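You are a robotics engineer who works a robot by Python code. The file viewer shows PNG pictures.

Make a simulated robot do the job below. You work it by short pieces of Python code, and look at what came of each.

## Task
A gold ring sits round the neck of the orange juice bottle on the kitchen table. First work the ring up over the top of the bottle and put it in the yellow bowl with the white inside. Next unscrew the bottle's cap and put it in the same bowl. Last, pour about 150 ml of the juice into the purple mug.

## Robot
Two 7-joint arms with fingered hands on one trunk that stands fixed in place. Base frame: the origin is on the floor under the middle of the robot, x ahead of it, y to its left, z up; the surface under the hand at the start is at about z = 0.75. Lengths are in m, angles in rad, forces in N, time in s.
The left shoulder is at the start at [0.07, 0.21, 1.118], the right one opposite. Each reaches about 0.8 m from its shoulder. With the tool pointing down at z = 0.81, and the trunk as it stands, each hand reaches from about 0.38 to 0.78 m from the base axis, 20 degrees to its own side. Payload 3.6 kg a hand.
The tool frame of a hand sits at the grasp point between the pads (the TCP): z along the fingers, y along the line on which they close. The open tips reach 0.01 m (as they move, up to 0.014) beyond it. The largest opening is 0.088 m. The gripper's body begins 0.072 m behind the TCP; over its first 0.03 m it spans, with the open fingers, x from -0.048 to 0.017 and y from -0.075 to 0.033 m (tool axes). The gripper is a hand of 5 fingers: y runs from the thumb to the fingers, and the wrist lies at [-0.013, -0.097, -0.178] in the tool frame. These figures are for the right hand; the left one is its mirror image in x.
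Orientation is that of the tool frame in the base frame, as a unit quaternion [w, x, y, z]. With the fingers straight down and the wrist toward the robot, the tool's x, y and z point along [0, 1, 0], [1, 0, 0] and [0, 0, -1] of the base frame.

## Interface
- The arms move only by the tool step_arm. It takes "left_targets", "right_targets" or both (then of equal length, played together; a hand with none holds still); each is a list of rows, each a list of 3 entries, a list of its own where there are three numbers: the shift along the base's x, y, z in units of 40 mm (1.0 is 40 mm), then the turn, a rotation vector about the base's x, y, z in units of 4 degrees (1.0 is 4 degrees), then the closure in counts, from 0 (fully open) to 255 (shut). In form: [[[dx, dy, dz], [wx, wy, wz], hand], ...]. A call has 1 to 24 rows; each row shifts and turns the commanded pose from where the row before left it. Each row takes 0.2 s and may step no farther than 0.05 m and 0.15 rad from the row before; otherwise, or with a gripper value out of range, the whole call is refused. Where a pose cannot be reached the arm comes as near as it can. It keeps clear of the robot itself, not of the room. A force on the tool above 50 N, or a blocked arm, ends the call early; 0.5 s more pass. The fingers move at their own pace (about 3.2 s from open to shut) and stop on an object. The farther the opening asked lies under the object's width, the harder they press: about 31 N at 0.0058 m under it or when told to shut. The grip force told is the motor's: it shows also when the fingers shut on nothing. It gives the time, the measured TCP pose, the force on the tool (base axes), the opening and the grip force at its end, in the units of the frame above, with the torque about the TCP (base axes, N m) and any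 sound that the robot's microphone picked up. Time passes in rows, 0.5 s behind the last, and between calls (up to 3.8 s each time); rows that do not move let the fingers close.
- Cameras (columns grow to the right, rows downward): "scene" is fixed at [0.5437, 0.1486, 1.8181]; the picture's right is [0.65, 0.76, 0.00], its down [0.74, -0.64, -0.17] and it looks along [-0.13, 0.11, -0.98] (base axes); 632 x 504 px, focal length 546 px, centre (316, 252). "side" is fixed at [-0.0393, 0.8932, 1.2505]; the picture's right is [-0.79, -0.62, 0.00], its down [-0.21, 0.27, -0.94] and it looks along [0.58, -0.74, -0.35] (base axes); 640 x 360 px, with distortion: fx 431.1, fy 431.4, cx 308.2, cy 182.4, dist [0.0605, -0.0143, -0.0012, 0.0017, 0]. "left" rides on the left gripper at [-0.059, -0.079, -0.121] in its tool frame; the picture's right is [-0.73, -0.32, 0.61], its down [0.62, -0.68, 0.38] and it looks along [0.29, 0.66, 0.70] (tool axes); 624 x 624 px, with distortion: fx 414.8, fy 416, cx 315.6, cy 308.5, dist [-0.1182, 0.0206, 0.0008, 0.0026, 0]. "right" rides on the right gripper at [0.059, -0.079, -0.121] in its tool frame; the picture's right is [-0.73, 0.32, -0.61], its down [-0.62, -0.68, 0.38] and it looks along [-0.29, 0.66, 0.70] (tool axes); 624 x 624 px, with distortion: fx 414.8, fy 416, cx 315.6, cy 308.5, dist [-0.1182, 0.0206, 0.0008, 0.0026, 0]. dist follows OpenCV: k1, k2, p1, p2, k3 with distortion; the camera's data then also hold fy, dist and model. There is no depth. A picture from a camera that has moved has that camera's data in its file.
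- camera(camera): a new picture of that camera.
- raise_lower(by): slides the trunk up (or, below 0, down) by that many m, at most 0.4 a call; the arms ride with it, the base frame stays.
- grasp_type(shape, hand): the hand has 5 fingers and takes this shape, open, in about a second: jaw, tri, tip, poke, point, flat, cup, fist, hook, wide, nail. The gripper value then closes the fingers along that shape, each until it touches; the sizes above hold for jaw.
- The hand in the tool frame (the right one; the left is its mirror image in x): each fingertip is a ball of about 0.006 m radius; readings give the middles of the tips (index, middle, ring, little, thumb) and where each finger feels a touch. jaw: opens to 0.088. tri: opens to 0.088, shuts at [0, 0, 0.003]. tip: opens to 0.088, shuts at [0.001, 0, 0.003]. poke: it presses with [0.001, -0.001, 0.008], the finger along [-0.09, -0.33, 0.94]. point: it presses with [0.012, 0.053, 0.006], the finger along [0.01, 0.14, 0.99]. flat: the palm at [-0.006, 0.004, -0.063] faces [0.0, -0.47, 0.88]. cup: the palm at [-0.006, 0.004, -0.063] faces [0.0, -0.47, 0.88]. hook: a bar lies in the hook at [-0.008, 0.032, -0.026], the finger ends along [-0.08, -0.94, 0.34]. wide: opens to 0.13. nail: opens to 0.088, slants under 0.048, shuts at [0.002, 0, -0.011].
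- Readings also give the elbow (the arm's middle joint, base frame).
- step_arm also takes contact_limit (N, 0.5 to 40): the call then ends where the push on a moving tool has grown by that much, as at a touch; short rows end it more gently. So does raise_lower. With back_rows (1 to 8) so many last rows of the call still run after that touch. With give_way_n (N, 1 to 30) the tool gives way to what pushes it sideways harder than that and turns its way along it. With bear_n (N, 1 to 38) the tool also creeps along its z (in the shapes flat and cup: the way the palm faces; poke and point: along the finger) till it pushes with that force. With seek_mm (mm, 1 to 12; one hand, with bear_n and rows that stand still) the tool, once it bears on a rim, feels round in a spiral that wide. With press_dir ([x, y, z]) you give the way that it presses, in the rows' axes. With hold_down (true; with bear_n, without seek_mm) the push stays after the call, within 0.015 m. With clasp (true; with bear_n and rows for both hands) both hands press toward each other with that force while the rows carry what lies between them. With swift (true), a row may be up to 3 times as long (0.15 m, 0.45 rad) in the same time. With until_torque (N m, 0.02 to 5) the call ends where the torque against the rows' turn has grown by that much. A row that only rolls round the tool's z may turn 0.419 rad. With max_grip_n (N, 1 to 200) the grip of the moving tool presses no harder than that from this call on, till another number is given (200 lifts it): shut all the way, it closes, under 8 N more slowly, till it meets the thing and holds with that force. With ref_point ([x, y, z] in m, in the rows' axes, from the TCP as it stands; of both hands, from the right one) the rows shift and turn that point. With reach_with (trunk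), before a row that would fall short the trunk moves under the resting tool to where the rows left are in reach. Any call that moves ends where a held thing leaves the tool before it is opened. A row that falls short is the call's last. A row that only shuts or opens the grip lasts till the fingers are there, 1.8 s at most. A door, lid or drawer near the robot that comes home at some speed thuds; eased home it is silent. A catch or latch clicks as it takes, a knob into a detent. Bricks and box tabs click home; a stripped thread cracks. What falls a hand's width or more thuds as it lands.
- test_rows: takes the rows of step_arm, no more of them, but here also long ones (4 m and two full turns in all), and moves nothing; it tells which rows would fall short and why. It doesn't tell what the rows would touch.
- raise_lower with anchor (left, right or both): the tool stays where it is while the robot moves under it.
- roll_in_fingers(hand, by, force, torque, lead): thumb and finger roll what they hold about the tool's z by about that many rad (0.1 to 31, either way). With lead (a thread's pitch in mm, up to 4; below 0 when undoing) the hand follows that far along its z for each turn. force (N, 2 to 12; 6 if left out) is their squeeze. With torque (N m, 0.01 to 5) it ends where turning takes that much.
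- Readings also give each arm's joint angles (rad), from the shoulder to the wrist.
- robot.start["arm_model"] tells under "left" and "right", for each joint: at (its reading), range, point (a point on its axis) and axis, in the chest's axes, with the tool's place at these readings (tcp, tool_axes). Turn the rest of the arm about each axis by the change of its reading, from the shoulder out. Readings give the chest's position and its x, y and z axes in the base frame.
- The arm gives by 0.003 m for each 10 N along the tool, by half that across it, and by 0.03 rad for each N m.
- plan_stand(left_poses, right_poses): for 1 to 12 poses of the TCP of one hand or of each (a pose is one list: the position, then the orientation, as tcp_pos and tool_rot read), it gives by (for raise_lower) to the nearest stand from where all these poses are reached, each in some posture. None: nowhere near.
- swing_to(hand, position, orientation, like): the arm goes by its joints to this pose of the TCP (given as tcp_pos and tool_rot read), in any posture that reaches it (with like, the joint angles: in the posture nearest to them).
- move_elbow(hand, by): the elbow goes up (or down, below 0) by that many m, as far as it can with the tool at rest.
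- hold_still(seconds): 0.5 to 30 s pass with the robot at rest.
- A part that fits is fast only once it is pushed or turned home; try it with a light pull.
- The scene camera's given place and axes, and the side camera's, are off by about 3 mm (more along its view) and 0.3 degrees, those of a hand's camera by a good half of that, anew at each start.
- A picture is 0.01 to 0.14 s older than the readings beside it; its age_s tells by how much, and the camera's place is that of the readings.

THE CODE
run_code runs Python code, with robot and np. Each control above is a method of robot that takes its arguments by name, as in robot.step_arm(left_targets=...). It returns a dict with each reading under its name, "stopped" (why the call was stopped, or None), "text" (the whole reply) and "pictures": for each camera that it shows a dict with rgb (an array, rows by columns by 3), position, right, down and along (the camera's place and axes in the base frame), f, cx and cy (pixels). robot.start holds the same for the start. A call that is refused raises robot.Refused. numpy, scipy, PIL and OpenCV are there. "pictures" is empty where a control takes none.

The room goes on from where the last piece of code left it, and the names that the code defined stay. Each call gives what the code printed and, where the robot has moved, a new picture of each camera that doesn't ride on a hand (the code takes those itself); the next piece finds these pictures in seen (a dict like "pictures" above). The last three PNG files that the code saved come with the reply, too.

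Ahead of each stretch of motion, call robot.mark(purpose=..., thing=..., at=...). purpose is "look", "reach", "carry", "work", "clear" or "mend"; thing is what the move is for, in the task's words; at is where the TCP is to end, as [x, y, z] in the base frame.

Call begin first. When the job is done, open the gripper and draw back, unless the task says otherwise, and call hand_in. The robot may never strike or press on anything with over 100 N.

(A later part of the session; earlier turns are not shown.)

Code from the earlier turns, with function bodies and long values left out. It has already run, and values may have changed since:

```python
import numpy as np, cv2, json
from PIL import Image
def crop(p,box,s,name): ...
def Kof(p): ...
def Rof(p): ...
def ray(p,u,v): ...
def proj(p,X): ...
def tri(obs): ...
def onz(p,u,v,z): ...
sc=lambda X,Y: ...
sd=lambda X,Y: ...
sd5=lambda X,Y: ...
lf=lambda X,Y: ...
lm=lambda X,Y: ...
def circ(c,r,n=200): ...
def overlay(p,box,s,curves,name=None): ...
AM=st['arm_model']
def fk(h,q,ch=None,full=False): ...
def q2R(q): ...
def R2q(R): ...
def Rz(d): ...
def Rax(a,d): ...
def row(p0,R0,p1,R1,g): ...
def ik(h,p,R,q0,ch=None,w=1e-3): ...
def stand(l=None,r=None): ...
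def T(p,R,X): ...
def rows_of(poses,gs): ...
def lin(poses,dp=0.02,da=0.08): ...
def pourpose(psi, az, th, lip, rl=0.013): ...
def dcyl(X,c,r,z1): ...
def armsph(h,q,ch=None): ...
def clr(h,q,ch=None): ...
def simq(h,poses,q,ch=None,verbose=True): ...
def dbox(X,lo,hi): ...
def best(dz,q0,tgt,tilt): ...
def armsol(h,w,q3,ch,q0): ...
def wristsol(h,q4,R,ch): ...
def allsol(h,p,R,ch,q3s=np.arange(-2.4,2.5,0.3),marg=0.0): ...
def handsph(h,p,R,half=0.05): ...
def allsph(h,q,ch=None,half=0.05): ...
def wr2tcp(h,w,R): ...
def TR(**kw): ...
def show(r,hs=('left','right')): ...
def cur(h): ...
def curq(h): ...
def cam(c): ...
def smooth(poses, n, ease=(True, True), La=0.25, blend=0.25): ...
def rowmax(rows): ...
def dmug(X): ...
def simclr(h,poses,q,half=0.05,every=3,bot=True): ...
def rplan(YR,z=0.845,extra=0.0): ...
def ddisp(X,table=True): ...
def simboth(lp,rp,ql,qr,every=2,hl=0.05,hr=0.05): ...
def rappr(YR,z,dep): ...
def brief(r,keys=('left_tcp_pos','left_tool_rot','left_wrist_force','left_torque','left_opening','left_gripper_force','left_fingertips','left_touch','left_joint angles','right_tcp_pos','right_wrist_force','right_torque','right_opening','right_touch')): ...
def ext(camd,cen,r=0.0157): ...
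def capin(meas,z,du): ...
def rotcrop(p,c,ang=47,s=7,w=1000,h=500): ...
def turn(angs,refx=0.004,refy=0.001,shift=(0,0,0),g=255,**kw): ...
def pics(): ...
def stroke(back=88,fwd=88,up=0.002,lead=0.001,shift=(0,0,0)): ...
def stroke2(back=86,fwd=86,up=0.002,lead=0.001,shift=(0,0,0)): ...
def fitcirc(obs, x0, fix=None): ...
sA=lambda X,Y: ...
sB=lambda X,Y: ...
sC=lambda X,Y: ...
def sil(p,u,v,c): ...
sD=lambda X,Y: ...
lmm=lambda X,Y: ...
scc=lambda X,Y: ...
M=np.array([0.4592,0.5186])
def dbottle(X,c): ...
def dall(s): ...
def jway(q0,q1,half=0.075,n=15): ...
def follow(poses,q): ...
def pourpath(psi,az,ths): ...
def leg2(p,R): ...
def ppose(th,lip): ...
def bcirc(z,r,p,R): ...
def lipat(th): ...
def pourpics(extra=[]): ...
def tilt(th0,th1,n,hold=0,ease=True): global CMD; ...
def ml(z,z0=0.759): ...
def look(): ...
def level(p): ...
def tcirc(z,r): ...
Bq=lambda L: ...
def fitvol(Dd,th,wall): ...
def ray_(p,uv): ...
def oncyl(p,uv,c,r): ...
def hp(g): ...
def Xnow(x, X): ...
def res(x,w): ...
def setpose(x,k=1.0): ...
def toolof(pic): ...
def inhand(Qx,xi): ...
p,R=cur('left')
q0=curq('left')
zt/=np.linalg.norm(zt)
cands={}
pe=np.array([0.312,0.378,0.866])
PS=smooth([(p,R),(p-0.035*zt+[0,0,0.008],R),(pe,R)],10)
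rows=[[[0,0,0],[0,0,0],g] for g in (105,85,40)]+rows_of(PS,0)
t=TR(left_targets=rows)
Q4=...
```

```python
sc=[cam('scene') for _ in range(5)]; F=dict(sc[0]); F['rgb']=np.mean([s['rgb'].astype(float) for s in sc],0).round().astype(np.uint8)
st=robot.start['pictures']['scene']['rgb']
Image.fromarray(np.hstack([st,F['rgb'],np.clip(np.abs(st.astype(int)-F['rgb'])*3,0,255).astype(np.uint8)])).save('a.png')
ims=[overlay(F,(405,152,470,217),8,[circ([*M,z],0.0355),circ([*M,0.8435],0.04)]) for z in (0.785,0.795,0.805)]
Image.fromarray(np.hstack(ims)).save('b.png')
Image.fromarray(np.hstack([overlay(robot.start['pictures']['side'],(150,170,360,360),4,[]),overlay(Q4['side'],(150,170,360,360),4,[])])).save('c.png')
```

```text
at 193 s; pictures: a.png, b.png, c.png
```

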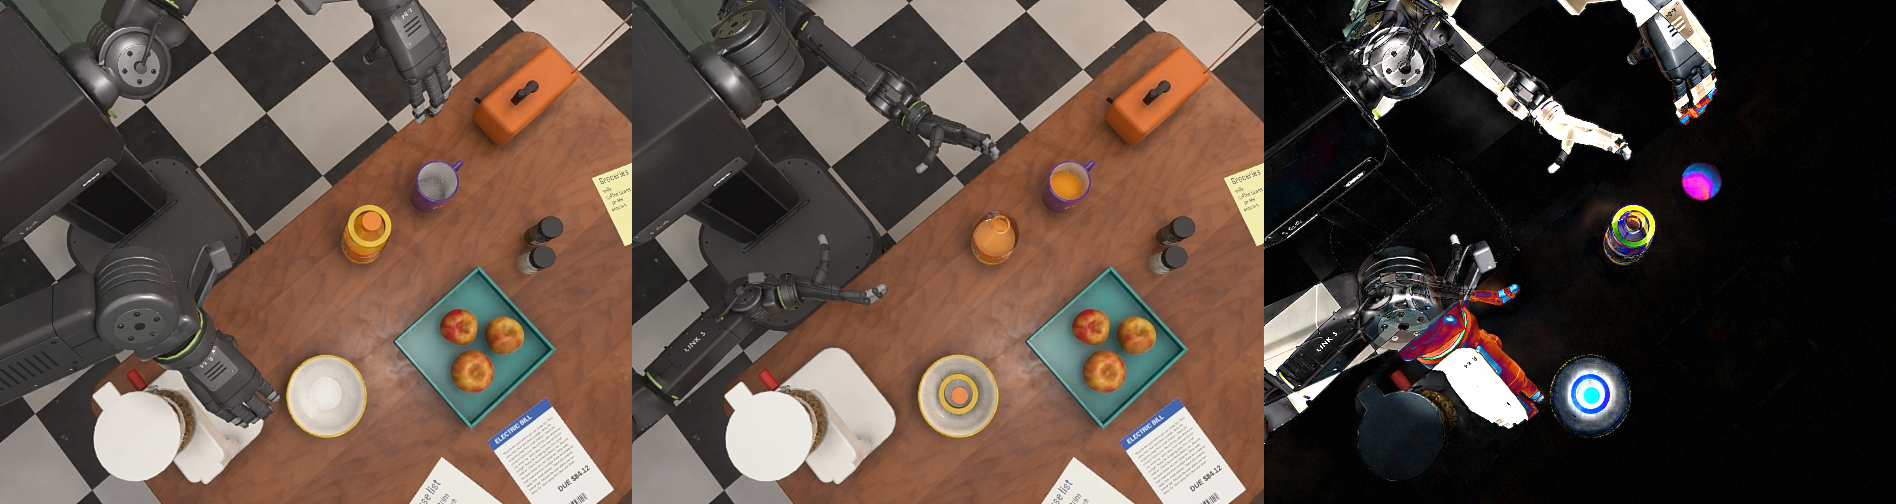

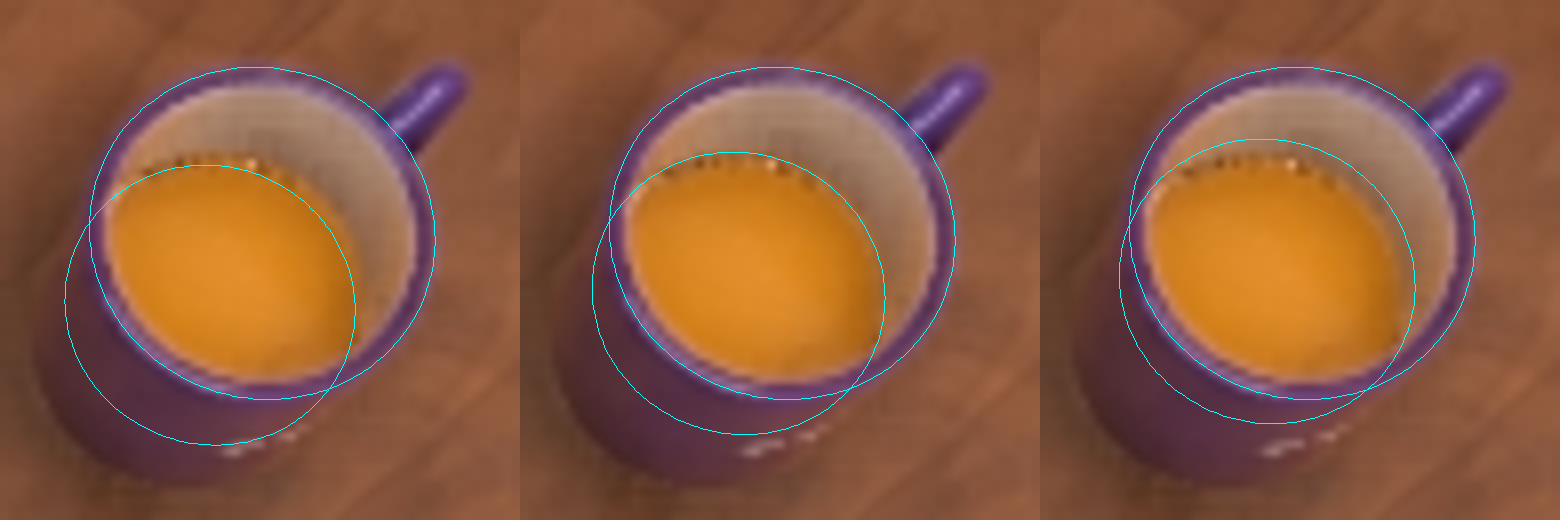

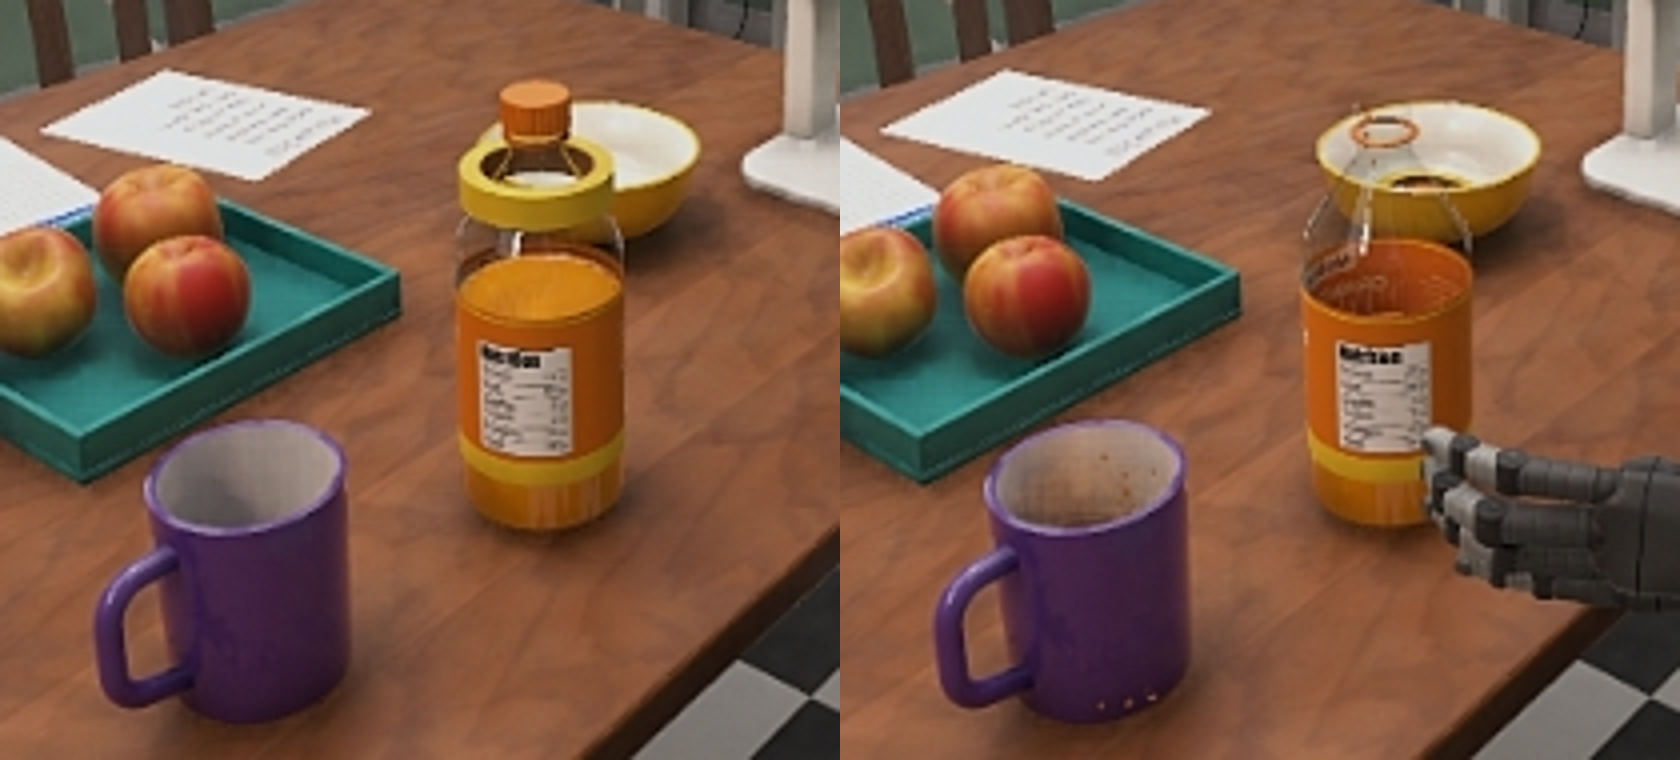

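Request:
hand_in()

```text
Handed in.
```

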